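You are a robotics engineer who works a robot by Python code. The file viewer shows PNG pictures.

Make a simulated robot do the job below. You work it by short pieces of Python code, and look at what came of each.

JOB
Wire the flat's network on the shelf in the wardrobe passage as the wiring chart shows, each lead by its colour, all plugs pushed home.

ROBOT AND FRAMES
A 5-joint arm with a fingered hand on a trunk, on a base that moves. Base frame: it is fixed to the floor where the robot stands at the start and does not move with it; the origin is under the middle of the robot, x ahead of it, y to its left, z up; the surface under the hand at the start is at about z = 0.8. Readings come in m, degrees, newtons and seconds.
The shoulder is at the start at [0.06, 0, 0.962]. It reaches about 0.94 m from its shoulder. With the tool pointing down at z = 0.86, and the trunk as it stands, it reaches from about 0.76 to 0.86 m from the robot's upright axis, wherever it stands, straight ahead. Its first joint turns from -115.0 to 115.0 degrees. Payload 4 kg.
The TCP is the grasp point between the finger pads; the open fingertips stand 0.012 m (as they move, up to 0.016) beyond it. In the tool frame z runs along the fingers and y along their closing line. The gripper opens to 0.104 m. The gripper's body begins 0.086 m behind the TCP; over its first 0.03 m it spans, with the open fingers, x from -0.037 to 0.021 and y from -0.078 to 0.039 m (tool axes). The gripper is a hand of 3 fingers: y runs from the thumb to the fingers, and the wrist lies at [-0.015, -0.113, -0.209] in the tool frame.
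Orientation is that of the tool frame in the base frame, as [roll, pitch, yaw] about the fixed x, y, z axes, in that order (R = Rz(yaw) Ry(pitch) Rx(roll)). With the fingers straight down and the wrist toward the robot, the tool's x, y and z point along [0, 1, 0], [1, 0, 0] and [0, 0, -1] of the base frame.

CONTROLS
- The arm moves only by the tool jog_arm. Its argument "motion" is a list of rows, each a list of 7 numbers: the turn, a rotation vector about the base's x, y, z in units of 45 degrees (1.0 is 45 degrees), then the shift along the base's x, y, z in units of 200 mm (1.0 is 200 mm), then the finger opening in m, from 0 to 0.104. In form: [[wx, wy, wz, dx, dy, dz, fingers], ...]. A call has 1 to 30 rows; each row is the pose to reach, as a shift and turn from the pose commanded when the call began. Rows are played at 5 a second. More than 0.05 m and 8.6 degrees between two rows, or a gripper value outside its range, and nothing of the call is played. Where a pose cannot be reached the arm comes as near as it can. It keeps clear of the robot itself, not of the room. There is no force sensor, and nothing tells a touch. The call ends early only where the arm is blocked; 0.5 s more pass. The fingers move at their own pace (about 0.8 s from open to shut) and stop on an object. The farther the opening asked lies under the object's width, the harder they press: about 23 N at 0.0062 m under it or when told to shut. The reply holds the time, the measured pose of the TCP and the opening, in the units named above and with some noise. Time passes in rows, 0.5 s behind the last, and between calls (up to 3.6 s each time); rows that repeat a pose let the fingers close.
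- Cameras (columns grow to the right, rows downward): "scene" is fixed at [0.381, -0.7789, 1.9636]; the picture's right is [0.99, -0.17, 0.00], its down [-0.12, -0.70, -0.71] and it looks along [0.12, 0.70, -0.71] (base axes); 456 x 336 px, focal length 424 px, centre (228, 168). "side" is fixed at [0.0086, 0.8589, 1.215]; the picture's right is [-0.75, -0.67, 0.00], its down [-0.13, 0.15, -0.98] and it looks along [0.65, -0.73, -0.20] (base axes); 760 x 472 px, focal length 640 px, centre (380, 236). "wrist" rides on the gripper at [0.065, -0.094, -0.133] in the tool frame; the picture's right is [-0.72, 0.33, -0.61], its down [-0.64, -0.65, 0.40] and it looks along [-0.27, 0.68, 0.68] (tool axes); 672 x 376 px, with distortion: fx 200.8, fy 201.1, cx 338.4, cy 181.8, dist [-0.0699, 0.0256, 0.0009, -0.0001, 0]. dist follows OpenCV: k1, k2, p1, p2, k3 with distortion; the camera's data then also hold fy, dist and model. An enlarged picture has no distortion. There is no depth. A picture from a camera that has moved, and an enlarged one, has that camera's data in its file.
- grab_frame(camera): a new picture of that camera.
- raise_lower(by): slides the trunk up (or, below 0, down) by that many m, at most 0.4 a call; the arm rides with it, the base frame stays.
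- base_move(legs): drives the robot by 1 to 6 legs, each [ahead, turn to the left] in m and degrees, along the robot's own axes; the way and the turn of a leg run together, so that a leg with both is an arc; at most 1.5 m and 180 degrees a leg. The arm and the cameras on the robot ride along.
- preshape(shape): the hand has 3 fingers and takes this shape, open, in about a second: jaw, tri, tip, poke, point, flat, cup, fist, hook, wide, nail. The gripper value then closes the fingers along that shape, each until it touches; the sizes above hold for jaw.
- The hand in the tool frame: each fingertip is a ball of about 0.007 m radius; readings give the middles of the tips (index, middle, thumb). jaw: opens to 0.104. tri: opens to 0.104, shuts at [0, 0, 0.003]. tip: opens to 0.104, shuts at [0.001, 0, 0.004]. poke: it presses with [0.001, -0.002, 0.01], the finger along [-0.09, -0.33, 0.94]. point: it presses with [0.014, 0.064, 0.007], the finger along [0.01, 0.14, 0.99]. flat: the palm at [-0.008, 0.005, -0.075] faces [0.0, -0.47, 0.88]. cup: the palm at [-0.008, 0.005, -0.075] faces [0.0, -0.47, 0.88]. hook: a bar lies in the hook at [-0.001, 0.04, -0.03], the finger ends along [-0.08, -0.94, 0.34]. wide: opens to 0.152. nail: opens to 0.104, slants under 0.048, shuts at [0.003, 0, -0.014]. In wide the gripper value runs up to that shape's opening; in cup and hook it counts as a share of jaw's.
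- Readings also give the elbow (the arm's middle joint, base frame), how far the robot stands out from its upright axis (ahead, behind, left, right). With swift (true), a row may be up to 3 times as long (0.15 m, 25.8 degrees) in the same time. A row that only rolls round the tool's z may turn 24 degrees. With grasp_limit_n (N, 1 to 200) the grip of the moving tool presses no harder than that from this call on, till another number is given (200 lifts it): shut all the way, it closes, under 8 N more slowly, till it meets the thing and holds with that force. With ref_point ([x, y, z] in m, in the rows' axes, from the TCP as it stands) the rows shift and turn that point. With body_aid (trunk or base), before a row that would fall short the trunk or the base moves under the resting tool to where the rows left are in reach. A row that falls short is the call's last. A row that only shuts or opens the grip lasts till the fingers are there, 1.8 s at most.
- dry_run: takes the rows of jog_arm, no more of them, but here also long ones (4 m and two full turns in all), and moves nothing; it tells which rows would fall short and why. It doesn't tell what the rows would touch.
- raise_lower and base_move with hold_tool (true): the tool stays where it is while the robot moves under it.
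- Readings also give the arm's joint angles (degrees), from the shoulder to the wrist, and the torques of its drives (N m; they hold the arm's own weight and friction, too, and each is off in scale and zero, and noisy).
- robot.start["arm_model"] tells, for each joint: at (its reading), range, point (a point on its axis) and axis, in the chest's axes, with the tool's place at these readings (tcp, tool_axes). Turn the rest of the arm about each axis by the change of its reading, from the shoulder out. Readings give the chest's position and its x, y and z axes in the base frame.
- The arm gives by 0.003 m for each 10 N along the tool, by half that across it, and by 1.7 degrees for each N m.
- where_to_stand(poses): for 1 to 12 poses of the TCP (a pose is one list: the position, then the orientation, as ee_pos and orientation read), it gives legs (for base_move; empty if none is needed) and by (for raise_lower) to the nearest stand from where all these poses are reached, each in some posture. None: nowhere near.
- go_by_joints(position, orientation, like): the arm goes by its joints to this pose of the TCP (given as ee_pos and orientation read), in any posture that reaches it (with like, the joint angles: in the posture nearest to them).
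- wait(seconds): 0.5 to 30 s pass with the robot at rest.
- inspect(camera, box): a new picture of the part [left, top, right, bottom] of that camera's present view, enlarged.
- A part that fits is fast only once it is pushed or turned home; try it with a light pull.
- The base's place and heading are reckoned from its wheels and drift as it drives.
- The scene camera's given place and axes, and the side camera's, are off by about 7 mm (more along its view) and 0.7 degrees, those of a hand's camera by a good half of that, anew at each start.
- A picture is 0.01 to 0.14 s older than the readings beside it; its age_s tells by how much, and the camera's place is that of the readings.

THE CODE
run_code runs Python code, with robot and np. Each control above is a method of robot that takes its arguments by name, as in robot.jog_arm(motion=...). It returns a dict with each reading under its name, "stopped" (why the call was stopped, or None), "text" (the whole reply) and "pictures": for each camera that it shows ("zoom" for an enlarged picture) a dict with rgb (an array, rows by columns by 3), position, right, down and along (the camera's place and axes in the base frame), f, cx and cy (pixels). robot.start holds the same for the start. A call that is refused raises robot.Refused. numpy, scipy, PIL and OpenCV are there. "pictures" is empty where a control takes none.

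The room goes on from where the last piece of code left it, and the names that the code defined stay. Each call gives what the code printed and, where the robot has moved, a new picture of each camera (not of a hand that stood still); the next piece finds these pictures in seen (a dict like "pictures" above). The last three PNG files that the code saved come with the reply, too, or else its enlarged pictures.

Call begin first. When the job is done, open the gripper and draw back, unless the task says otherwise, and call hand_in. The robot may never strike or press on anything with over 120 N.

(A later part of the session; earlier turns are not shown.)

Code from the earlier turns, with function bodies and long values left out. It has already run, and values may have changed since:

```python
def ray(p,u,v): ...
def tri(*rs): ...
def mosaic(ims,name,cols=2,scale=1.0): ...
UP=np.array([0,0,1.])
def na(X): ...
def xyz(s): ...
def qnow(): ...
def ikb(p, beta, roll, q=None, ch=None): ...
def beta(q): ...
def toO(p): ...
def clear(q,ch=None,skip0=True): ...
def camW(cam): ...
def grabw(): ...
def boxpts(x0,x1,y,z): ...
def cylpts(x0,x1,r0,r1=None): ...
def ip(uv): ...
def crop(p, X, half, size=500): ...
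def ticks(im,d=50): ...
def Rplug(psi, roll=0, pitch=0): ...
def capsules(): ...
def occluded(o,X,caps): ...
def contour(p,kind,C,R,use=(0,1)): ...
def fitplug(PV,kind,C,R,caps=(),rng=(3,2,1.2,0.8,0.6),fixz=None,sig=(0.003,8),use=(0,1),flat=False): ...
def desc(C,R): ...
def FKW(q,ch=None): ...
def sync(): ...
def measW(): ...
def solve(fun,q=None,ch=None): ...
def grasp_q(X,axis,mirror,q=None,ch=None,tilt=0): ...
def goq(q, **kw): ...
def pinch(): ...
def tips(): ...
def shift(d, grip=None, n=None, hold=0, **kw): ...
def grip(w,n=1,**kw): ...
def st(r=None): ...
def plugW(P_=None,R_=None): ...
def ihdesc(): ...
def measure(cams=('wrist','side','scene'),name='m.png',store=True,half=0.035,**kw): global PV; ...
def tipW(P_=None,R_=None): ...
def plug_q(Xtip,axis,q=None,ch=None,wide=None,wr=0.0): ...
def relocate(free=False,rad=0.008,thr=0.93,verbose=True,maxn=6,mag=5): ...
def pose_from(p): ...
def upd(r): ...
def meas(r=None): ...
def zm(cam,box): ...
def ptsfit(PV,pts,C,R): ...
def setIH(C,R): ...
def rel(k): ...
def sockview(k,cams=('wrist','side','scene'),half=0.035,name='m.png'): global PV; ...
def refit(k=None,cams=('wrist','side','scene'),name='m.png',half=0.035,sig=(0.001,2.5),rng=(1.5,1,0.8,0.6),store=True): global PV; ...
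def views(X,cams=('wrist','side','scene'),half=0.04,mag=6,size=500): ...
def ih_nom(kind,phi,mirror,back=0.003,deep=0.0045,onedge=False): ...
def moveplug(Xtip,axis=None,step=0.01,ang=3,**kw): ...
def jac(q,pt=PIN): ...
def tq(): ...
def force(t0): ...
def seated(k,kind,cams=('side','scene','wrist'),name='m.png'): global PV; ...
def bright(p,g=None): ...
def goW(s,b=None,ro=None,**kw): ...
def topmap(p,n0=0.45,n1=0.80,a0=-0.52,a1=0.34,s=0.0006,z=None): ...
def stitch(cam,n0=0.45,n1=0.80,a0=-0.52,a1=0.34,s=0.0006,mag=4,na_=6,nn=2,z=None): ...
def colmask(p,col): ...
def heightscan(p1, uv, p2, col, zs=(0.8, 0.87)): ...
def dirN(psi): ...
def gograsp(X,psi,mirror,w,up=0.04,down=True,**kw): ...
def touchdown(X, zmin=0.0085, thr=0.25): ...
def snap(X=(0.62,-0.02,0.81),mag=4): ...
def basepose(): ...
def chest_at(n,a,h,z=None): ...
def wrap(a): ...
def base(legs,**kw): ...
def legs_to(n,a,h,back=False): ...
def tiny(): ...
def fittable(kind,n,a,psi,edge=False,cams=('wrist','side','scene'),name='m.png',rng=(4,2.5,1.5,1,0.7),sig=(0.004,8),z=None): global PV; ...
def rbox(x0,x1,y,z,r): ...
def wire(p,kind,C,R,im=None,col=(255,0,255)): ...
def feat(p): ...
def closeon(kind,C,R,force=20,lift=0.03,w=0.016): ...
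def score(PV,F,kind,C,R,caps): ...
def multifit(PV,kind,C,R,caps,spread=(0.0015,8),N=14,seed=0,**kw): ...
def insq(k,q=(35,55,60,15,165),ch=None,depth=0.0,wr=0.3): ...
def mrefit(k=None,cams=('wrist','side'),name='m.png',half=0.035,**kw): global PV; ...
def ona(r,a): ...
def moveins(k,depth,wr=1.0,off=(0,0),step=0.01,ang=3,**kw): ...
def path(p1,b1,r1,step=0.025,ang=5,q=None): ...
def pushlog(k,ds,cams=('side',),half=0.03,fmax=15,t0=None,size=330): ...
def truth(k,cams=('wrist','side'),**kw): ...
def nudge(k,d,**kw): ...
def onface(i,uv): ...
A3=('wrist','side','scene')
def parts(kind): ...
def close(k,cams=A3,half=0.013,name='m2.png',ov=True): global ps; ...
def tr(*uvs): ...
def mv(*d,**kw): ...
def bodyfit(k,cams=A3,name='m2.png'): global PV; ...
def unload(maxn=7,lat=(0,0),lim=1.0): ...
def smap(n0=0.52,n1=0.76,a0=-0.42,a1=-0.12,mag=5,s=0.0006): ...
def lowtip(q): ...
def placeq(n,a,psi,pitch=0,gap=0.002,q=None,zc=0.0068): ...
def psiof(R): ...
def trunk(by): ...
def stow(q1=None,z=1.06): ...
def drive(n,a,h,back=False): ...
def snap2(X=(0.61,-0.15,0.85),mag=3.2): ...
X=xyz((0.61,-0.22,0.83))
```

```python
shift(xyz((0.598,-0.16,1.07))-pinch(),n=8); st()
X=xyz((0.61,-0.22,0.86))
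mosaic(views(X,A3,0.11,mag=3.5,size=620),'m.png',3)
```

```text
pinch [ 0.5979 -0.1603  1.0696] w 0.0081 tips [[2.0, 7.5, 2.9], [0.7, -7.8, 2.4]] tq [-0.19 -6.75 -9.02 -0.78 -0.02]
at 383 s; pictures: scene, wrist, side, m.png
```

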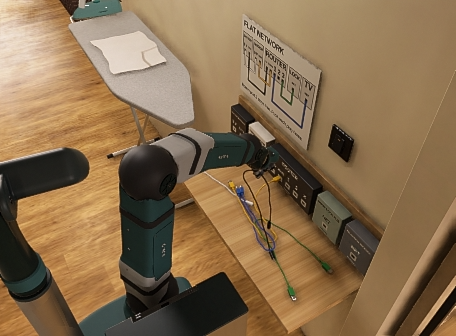

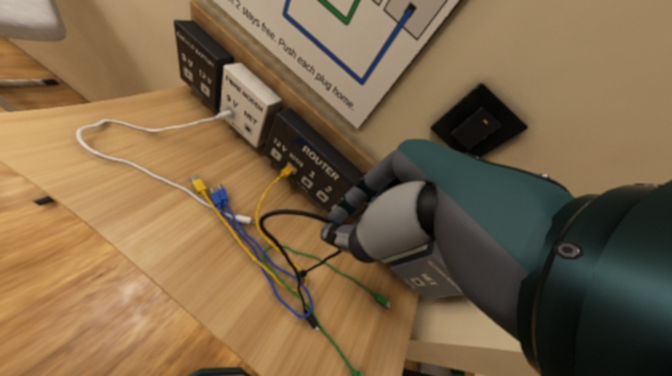

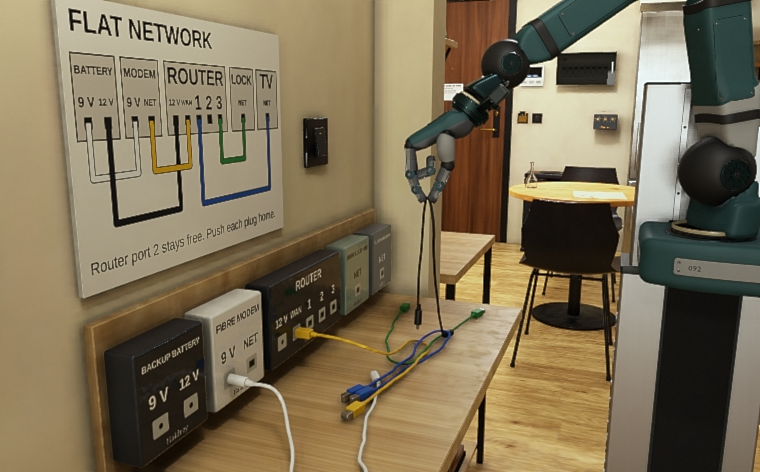

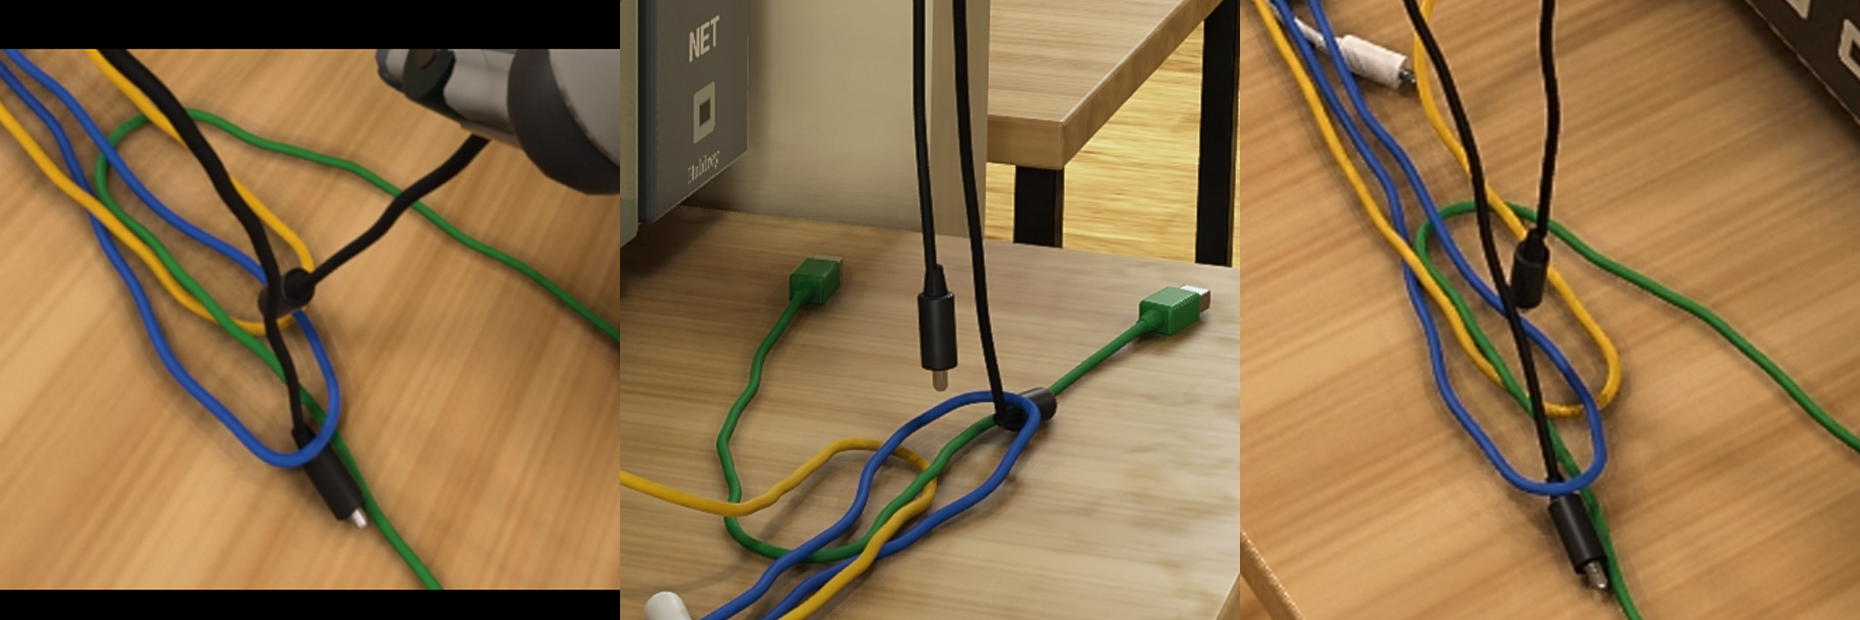

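```python
print(qnow(),beta(qnow()))
for s in [(0.59,-0.26,1.10),(0.59,-0.29,1.14),(0.59,-0.29,1.2)]:
    for b in (52,62,72):
        q,e=ikb(toO(xyz(s)),b,qnow()[4]); print(s,b,q.round(0),round(e,4),clear(q))
```

```text
[ 66.1   1.5 123.2  17.1  16.7] 51.7942553870662
(0.59, -0.26, 1.1) 52 [ 77.  -8. 129.  21.  17.] 0.0 (np.float64(0.1839), 'h4', 'wall')
(0.59, -0.26, 1.1) 62 [ 77.  -3. 120.  35.  17.] 0.0 (np.float64(0.1701), 'h4', 'wall')
(0.59, -0.26, 1.1) 72 [ 77.   3. 112.  47.  17.] 0.0 (np.float64(0.1575), 'h4', 'wall')
(0.59, -0.29, 1.14) 52 [ 81. -12. 125.  28.  17.] 0.0 (np.float64(0.185), 'h4', 'wall')
(0.59, -0.29, 1.14) 62 [ 81.  -6. 117.  41.  17.] 0.0 (np.float64(0.171), 'h4', 'wall')
(0.59, -0.29, 1.14) 72 [ 81.  -0. 109.  53.  17.] 0.0 (np.float64(0.1583), 'h4', 'wall')
(0.59, -0.29, 1.2) 52 [ 81. -14. 117.  39.  17.] 0.0 (np.float64(0.185), 'h4', 'wall')
(0.59, -0.29, 1.2) 62 [ 81.  -8. 109.  51.  17.] 0.0 (np.float64(0.171), 'h4', 'wall')
(0.59, -0.29, 1.2) 72 [ 81.  -1. 100.  63.  17.] 0.0 (np.float64(0.1583), 'h4', 'wall')
at 383 s; pictures: none, as the robot has not moved
```

```python
shift(xyz((0.59,-0.25,1.085))-pinch(),n=10)
shift(xyz((0.59,-0.285,1.125))-pinch(),n=8); st()
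X=xyz((0.59,-0.26,0.86))
mosaic(views(X,A3,0.11,mag=3.5,size=620),'m.png',3)
```

```text
pinch [ 0.5906 -0.2855  1.1263] w 0.0081 tips [[2.0, 7.5, 2.9], [0.7, -7.8, 2.4]] tq [ 0.17 -4.91 -9.95 -0.79  0.04]
at 391 s; pictures: scene, wrist, side, m.png
```

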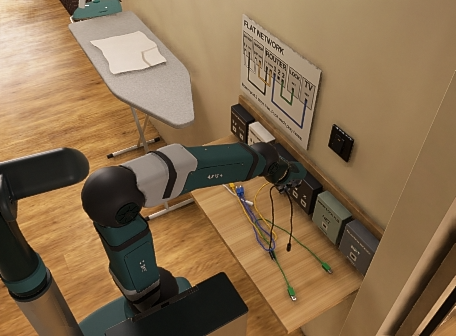

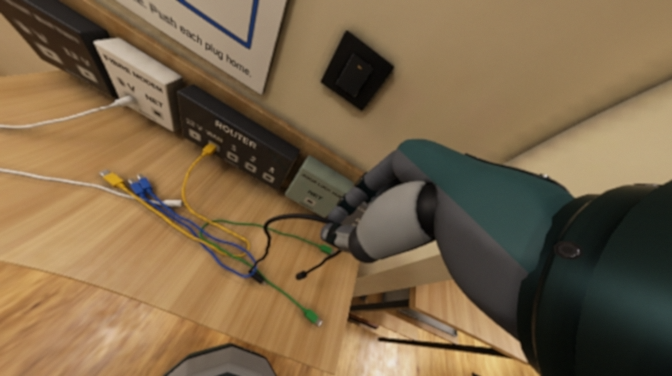

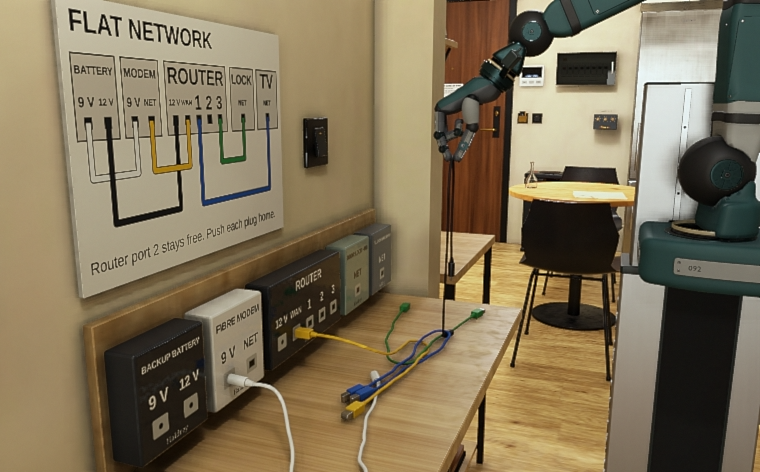

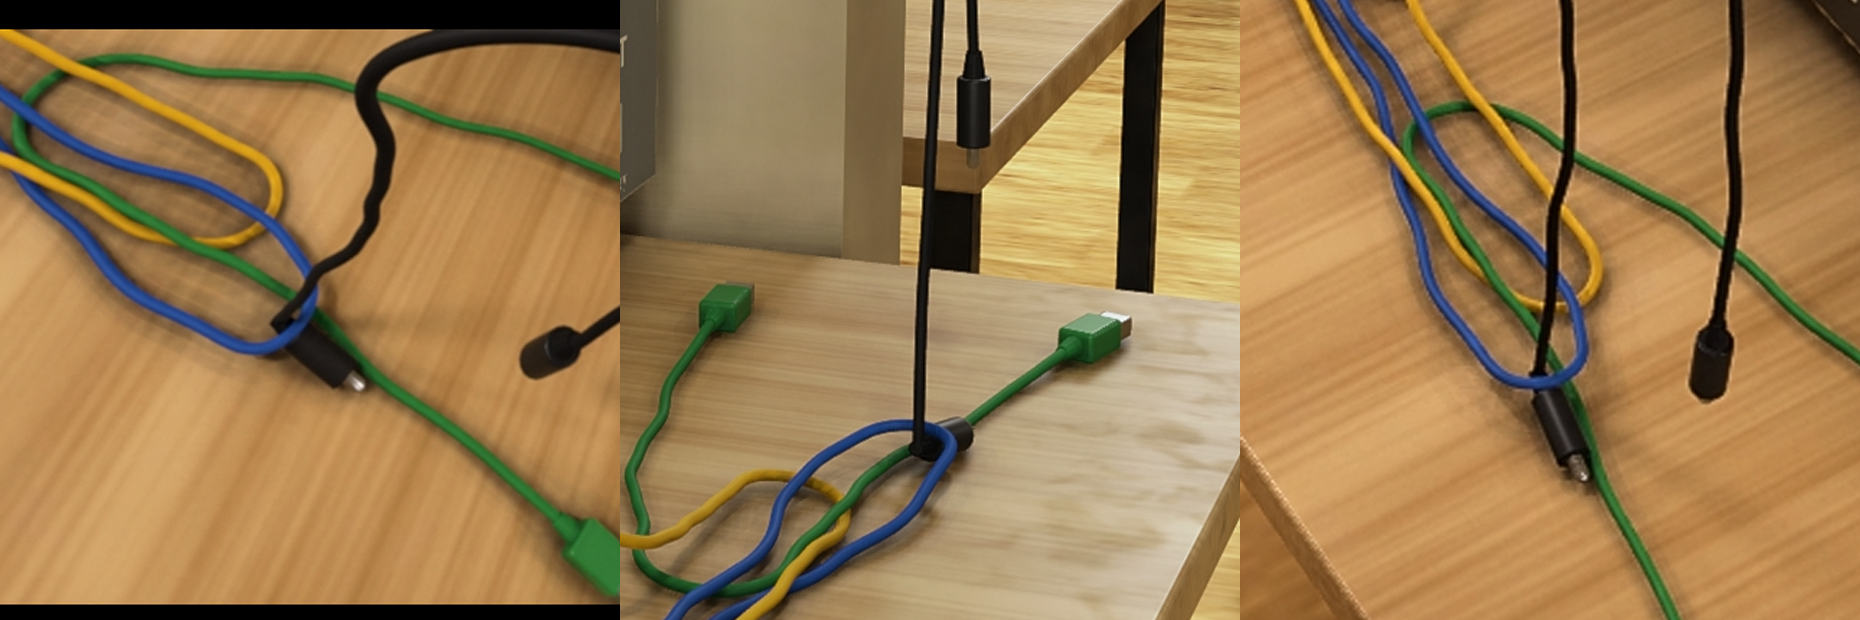

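```python
shift(xyz((0.59,-0.272,1.175))-pinch(),n=10); st()
X=xyz((0.59,-0.26,0.86))
mosaic(views(X,A3,0.11,mag=3.5,size=620),'m.png',3)
```

```text
pinch [ 0.5916 -0.2724  1.1742] w 0.0081 tips [[2.0, 7.5, 2.9], [0.7, -7.8, 2.4]] tq [ 0.02 -4.22 -9.68 -0.82  0.04]
at 397 s; pictures: scene, wrist, side, m.png
```

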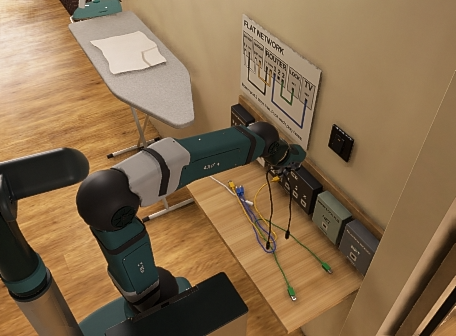

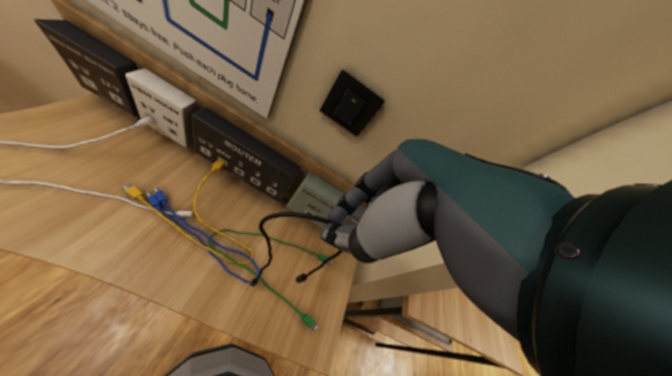

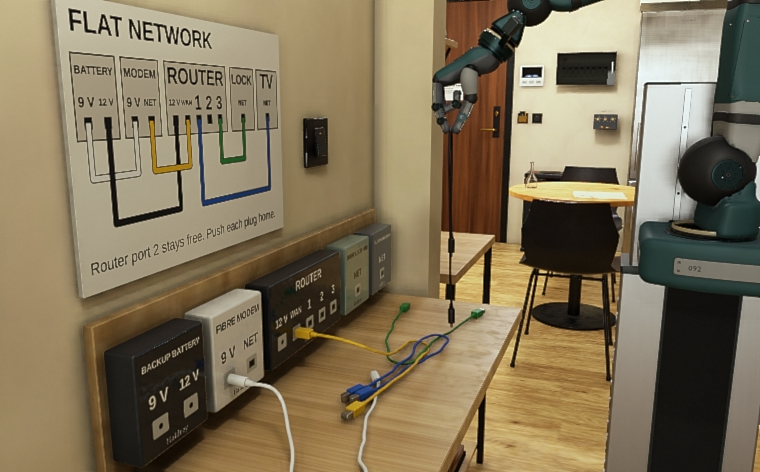

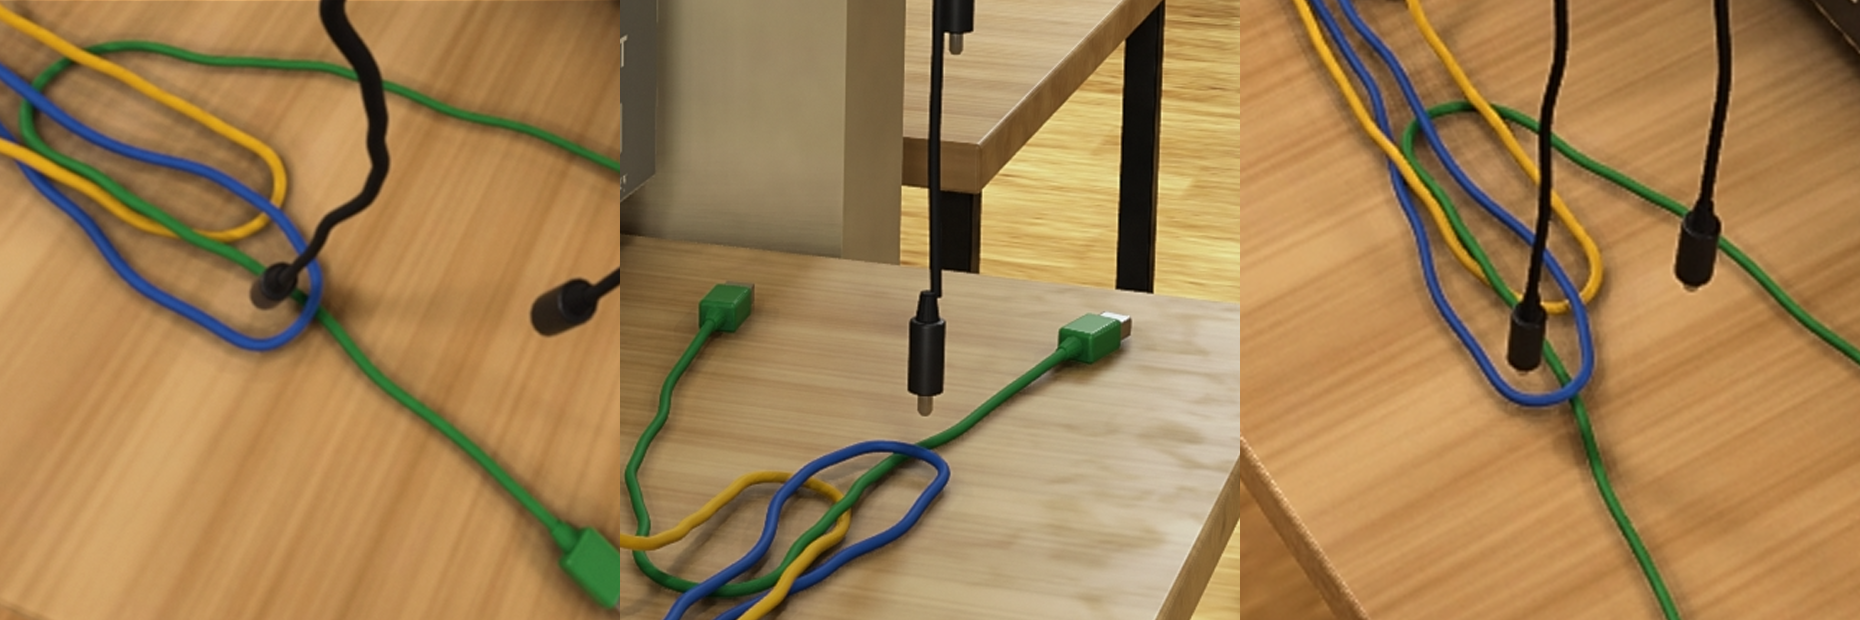

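```python
def hx(q):
    R=FKW(q)[1]; d=na(-R[:,0]); return round(np.degrees(np.arctan2(d[1],d[0]))),round(np.degrees(np.arcsin(d[2]))),round(np.degrees(np.arcsin(-R[2,1])))
print(hx(qnow()))
for s,b,r_ in [((0.54,-0.17,1.19),65,0),((0.54,-0.17,1.19),70,-10),((0.54,-0.05,1.03),70,-5),((0.54,0.12,0.83),65,-10),((0.54,0.12,0.83),70,-25)]:
    q,e=ikb(toO(xyz(s)),b,r_); print(s,q.round(0),round(e,4),clear(q),hx(q))
shift(UP*0.02,n=2)
goW((0.54,-0.17,1.19),70,-10,step=0.012,ang=3); robot.wait(seconds=1.5)
X=xyz((0.54,-0.17,0.89))
ps=views(X,A3,0.11,mag=3.2,size=620); mosaic([ticks(np.asarray(p['rgb']).copy()) for p in ps],'m.png',3)
```

```text
(-92, -10, 0)
(0.54, -0.17, 1.19) [ 63.  -6. 107.  53.   0.] 0.0 (np.float64(0.2223), 'h4', 'wall') (-62, 0, 12)
(0.54, -0.17, 1.19) [ 62.  -2. 103.  59. -10.] 0.0 (np.float64(0.224), 'h4', 'wall') (-52, 3, 17)
(0.54, -0.05, 1.03) [ 50.  17. 107.  37.  -5.] 0.0 (np.float64(0.2214), 'h1', 'dev') (-45, 2, 17)
(0.54, 0.12, 0.83) [ 37.  51.  86.  18. -10.] 0.0 (np.float64(0.0467), 'h1', 'shelf') (-28, 4, 12)
(0.54, 0.12, 0.83) [ 37.  54.  80.  26. -25.] 0.0 (np.float64(0.0423), 'h1', 'shelf') (-13, 8, 19)
at 408 s; pictures: scene, wrist, side, m.png
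```

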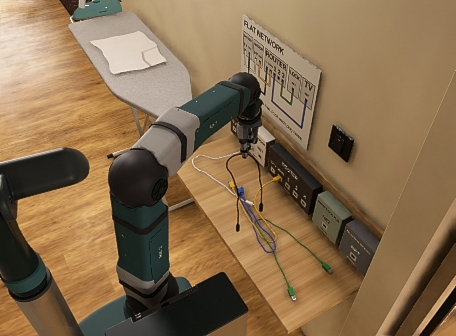

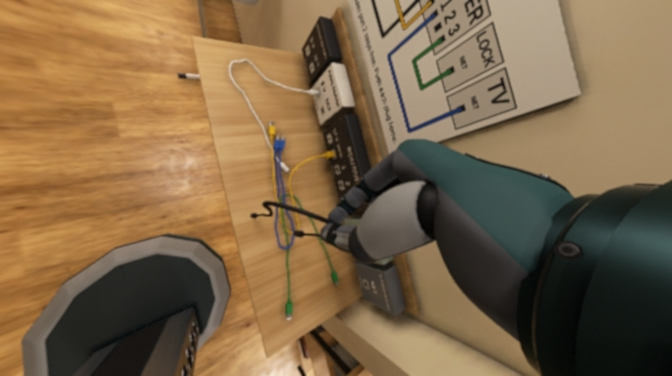

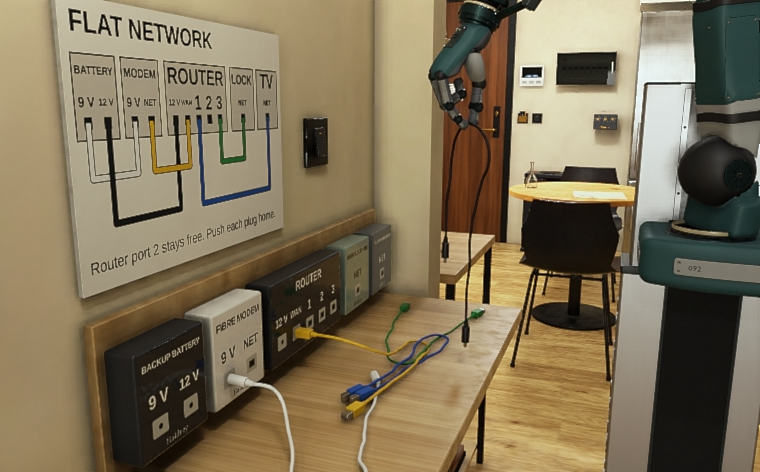

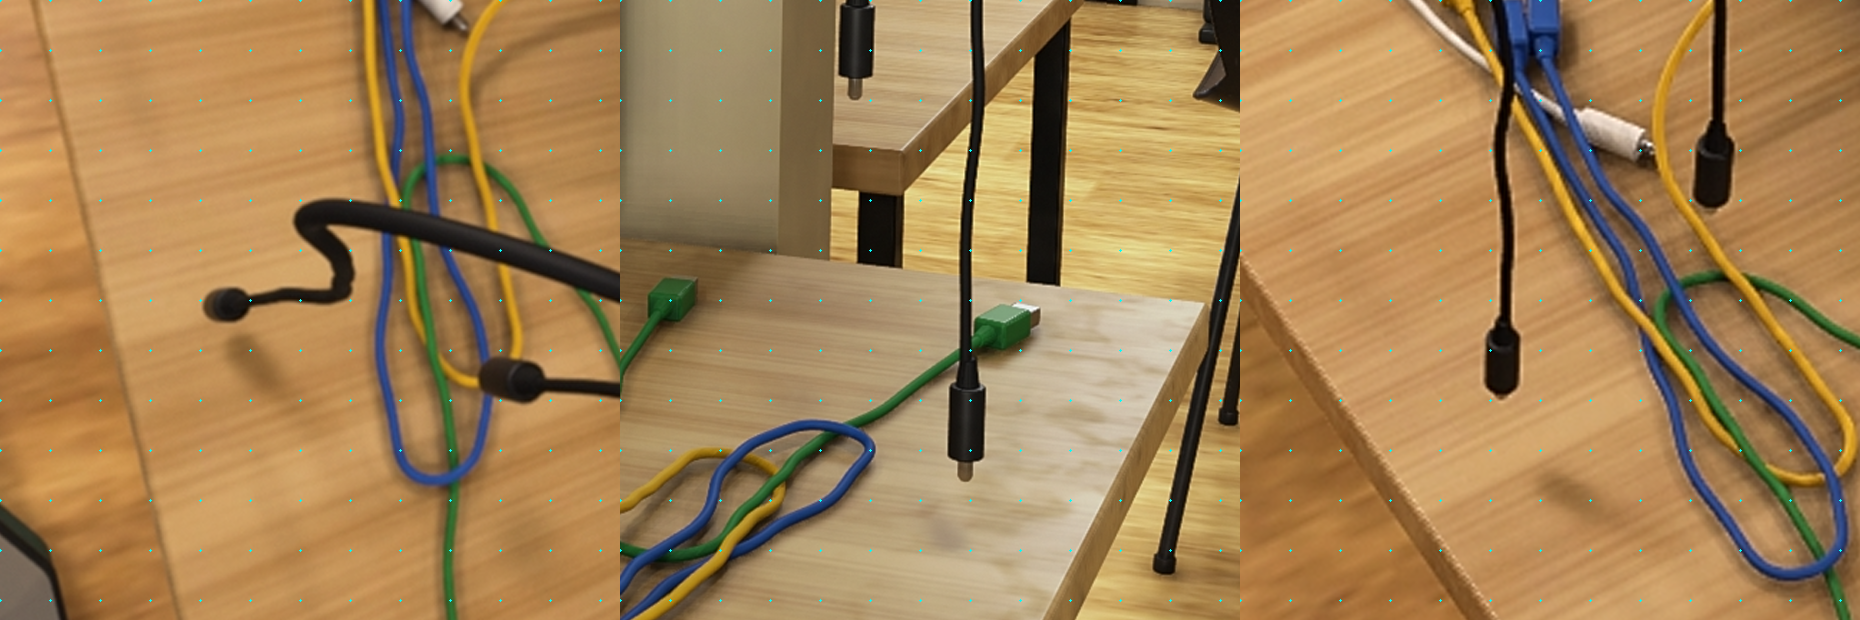

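```python
def tri3(*uvs,P=None):
    X,e=tri(*[ray(p,*uv) for p,uv in zip(P or ps,uvs) if uv is not None]); return np.round(na(X),4),np.round(np.array(e)*1000,1)
print('K2 tip',tri3(None,(345,480),(262,398)))
print('K1 tip',tri3(None,(235,98),(471,210)))
st()
```

```text
K2 tip (array([ 0.5255, -0.1593,  0.8333]), array([2.4, 2.4]))
K1 tip (array([ 0.5796, -0.2051,  0.9565]), array([1.5, 1.5]))
pinch [ 0.537  -0.1701  1.1864] w 0.0081 tips [[2.0, 7.5, 2.9], [0.7, -7.8, 2.4]] tq [-0.52 -6.55 -9.37 -0.55 -0.02]
at 408 s; pictures: none, as the robot has not moved
```

```python
goW((0.533,-0.165,1.158),70,-8,step=0.01)
goW((0.533,-0.125,1.125),70,-4,step=0.01)
goW((0.530,-0.035,1.04),70,4,step=0.012)
st()
X=xyz((0.54,-0.09,0.85))
ps=views(X,A3,0.11,mag=3.2,size=620); mosaic([ticks(np.asarray(p['rgb']).copy()) for p in ps],'m.png',3)
```

```text
pinch [ 0.5282 -0.0375  1.0345] w 0.0081 tips [[2.0, 7.5, 2.9], [0.7, -7.8, 2.4]] tq [-0.91 -9.67 -8.01 -0.53  0.03]
at 416 s; pictures: scene, wrist, side, m.png
```

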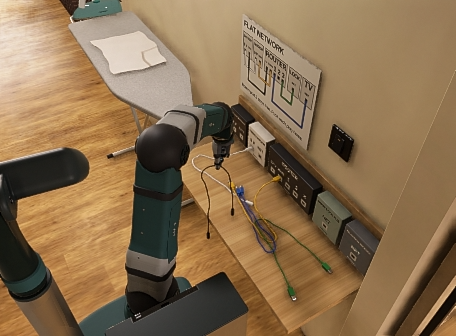

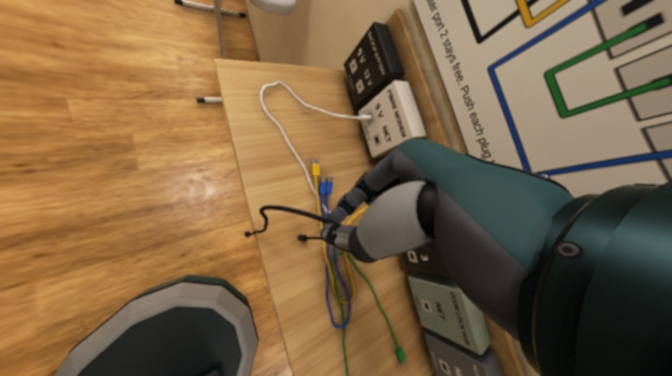

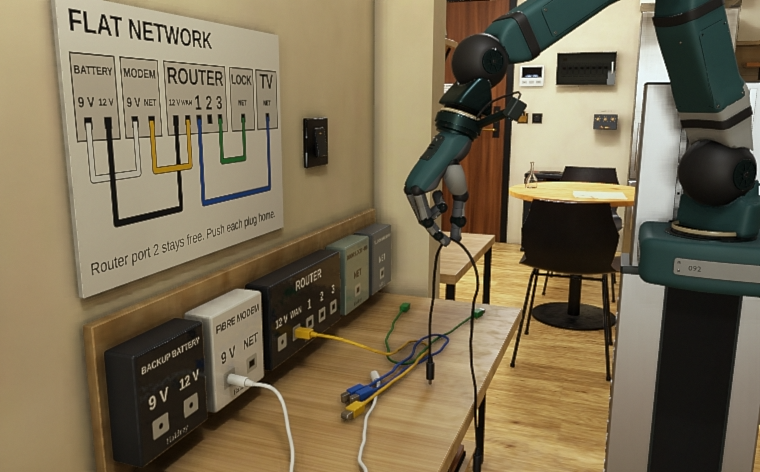

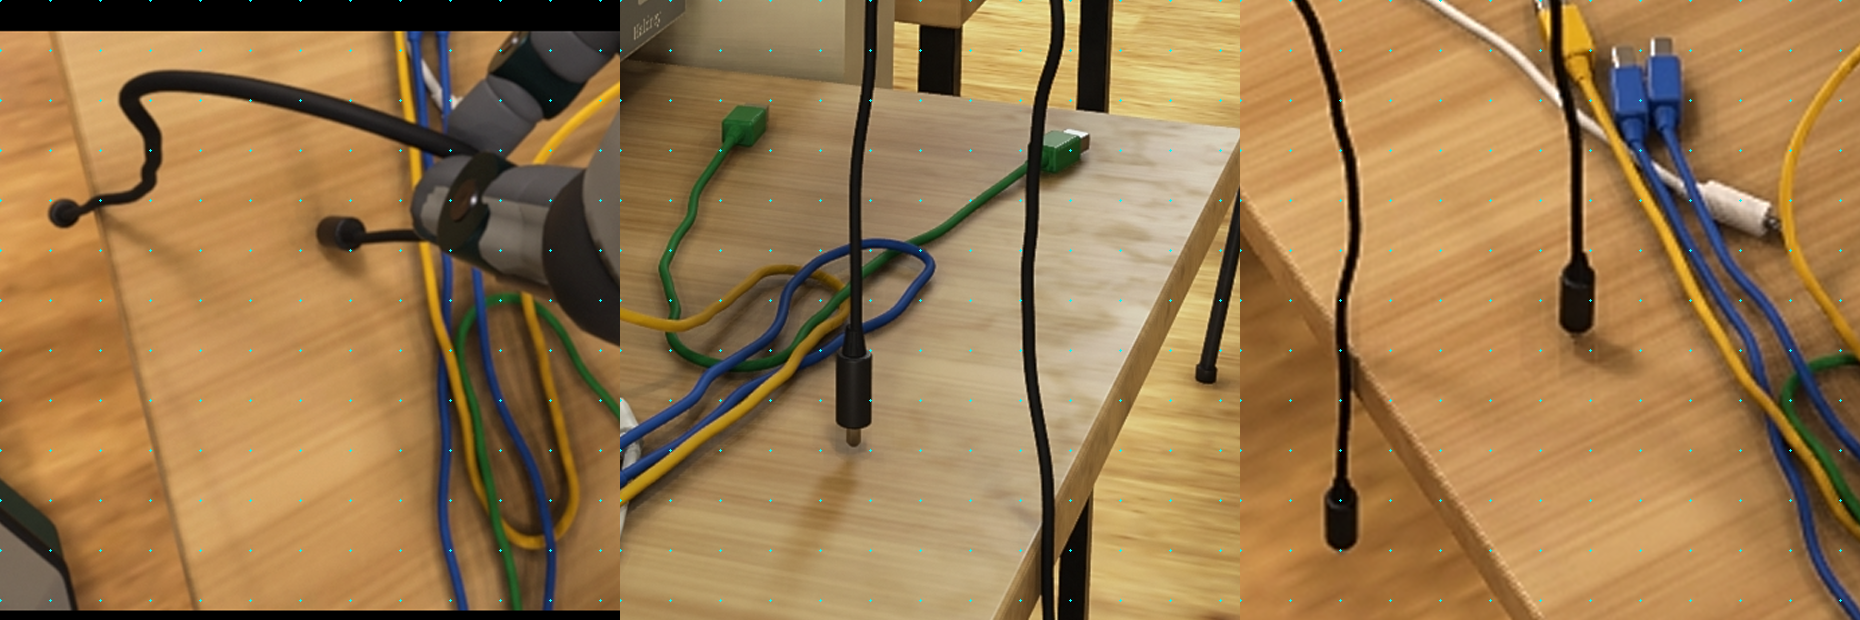

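```python
goW((0.495,-0.04,1.06),70,4,step=0.012)
goW((0.49,-0.06,1.20),70,4,step=0.015)
goW((0.565,-0.17,1.185),68,6,step=0.01); upd(robot.wait(seconds=2.0)); sync()
st()
X=xyz((0.55,-0.16,0.85))
ps=views(X,A3,0.08,mag=4,size=620); mosaic([ticks(np.asarray(p['rgb']).copy()) for p in ps],'m.png',3)
```

```text
pinch [ 0.5632 -0.1702  1.1814] w 0.0064 tips [[2.0, 6.7, 2.8], [0.7, -8.7, 1.9]] tq [-0.28 -6.64 -9.6  -0.48 -0.03]
at 430 s; pictures: scene, wrist, side, m.png
```

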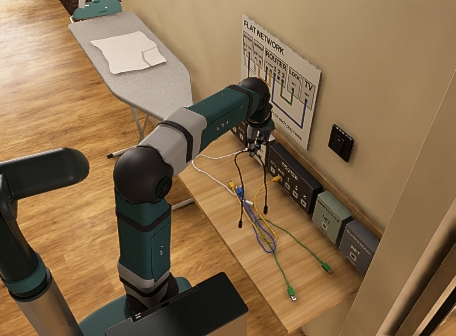

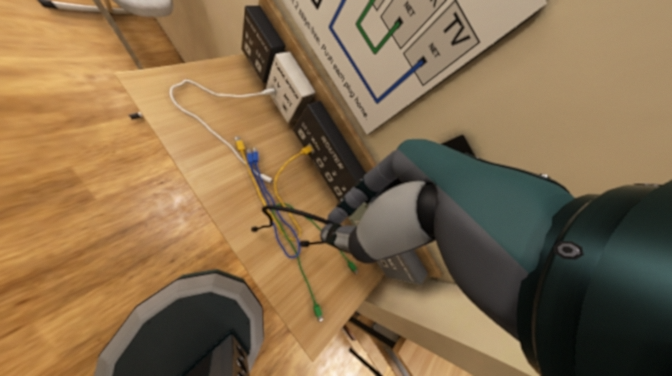

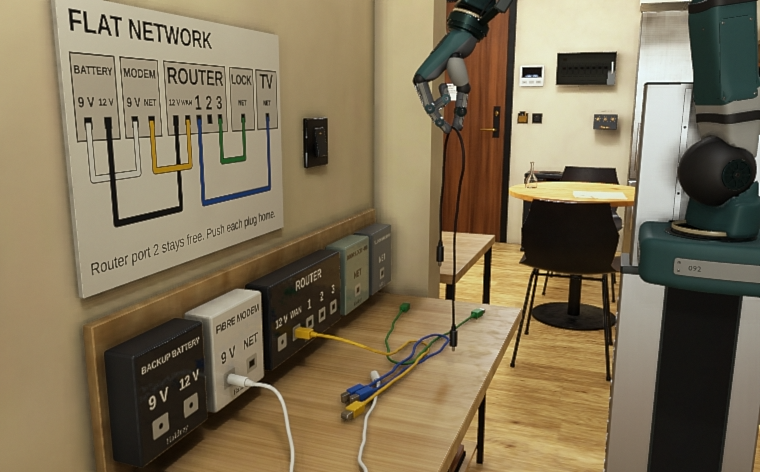

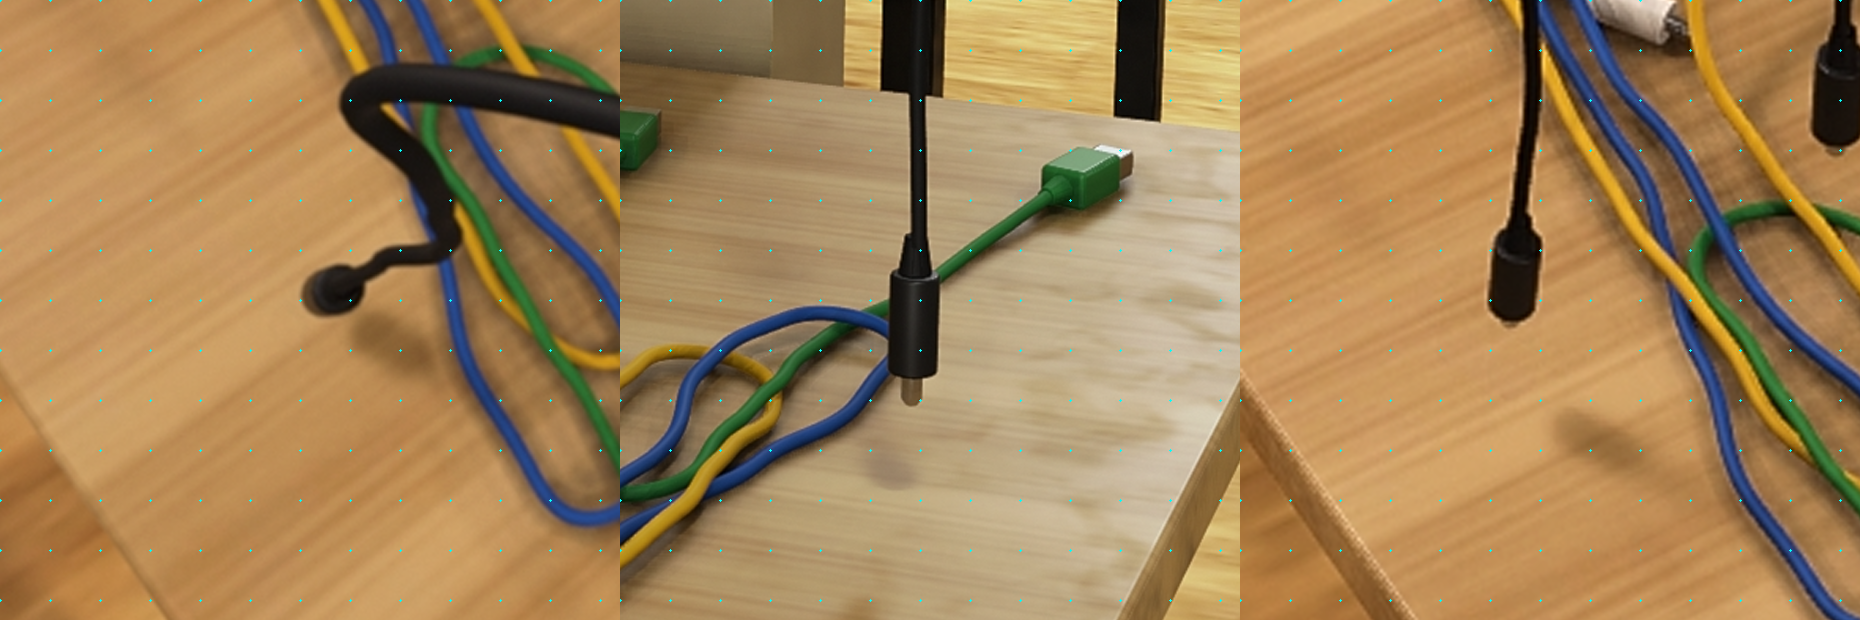

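```python
print('K2 tip',tri3(None,(291,405),(270,327)))
ims=[]
for s in [(0.568,-0.165,1.155),(0.572,-0.135,1.143),(0.574,-0.105,1.125),(0.574,-0.08,1.10)]:
    goW(s,68,8,step=0.008); st()
    ims+= [p['rgb'] for p in views(xyz((0.555,-0.13,0.83)),('side','scene'),0.08,mag=4,size=400)]
mosaic(ims[0::2]+ims[1::2],'m.png',4)
mosaic(views(pinch(),('wrist','side'),0.03),'m2.png',2)
```

```text
K2 tip (array([ 0.549 , -0.1453,  0.8287]), array([1.8, 1.8]))
pinch [ 0.5665 -0.1652  1.1501] w 0.0064 tips [[2.0, 6.7, 2.8], [0.7, -8.7, 1.9]] tq [ 0.14 -7.47 -9.34 -0.47 -0.05] 
pinch [ 0.5708 -0.1347  1.1385] w 0.0064 tips [[2.0, 6.7, 2.8], [0.7, -8.7, 1.9]] tq [-0.5  -7.85 -9.18 -0.57  0.  ] 
pinch [ 0.5727 -0.1056  1.1218] w 0.0064 tips [[2.0, 6.7, 2.8], [0.7, -8.7, 1.9]] tq [-0.46 -8.18 -9.34 -0.63  0.05] 
pinch [ 0.5741 -0.0798  1.0962] w 0.0064 tips [[2.0, 6.7, 2.8], [0.7, -8.7, 1.9]] tq [-0.58 -8.58 -9.13 -0.41  0.02]
at 442 s; pictures: scene, wrist, side, m.png, m2.png
```

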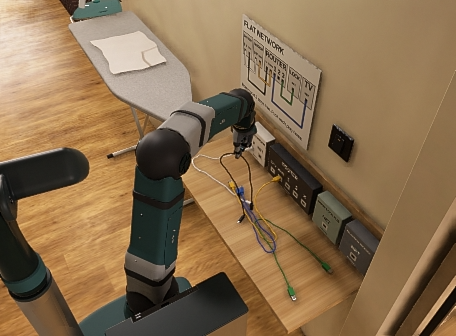

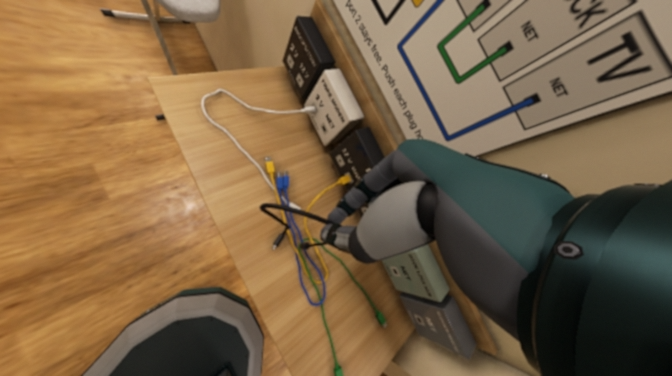

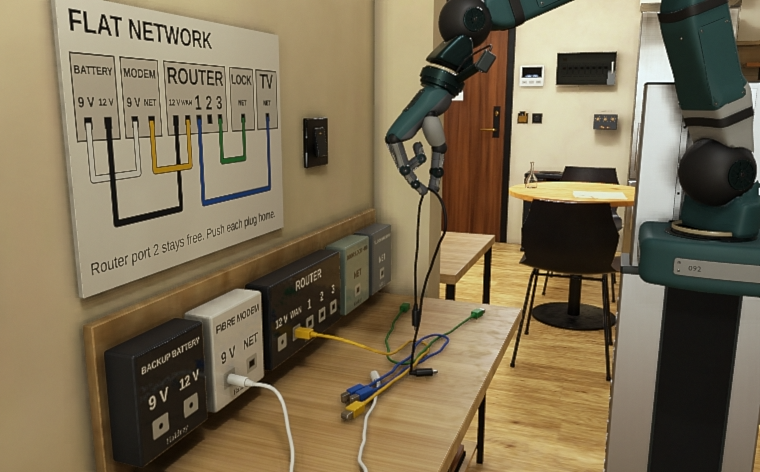

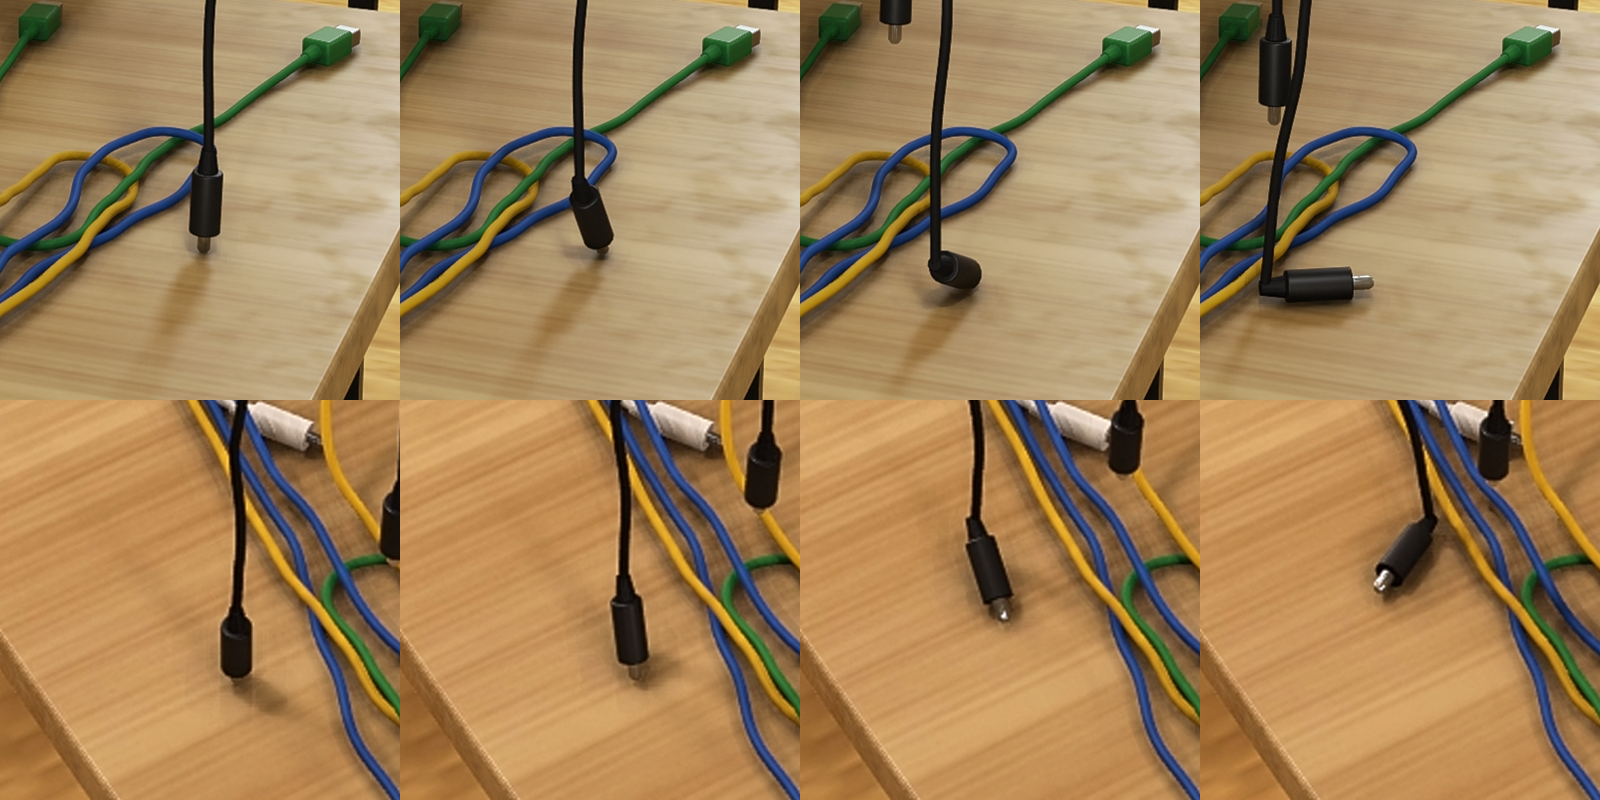

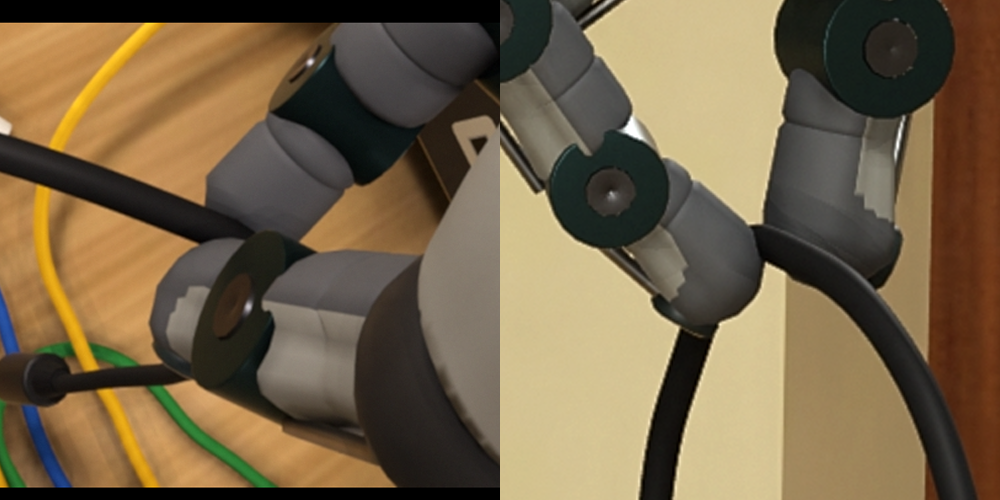

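```python
ims=[]
for s in [(0.565,-0.02,1.08),(0.55,0.02,1.055),(0.545,0.035,1.035)]:
    goW(s,68,8,step=0.008); st()
    ims+= [p['rgb'] for p in views(xyz((0.555,-0.05,0.83)),('side','scene'),0.11,mag=3,size=480)]
mosaic(ims[0::2]+ims[1::2],'m.png',3)
```

```text
pinch [ 0.5643 -0.0197  1.074 ] w 0.0064 tips [[2.0, 6.7, 2.8], [0.7, -8.7, 1.9]] tq [ -0.43 -10.23  -8.87  -0.49  -0.02] 
pinch [0.5479 0.0182 1.0523] w 0.0064 tips [[2.0, 6.7, 2.8], [0.7, -8.7, 1.9]] tq [ -0.25 -11.04  -8.49  -0.66  -0.01] 
pinch [0.5435 0.0352 1.0293] w 0.0064 tips [[2.0, 6.7, 2.8], [0.7, -8.7, 1.9]] tq [ -0.08 -11.2   -8.46  -0.66   0.03]
at 451 s; pictures: scene, wrist, side, m.png
```

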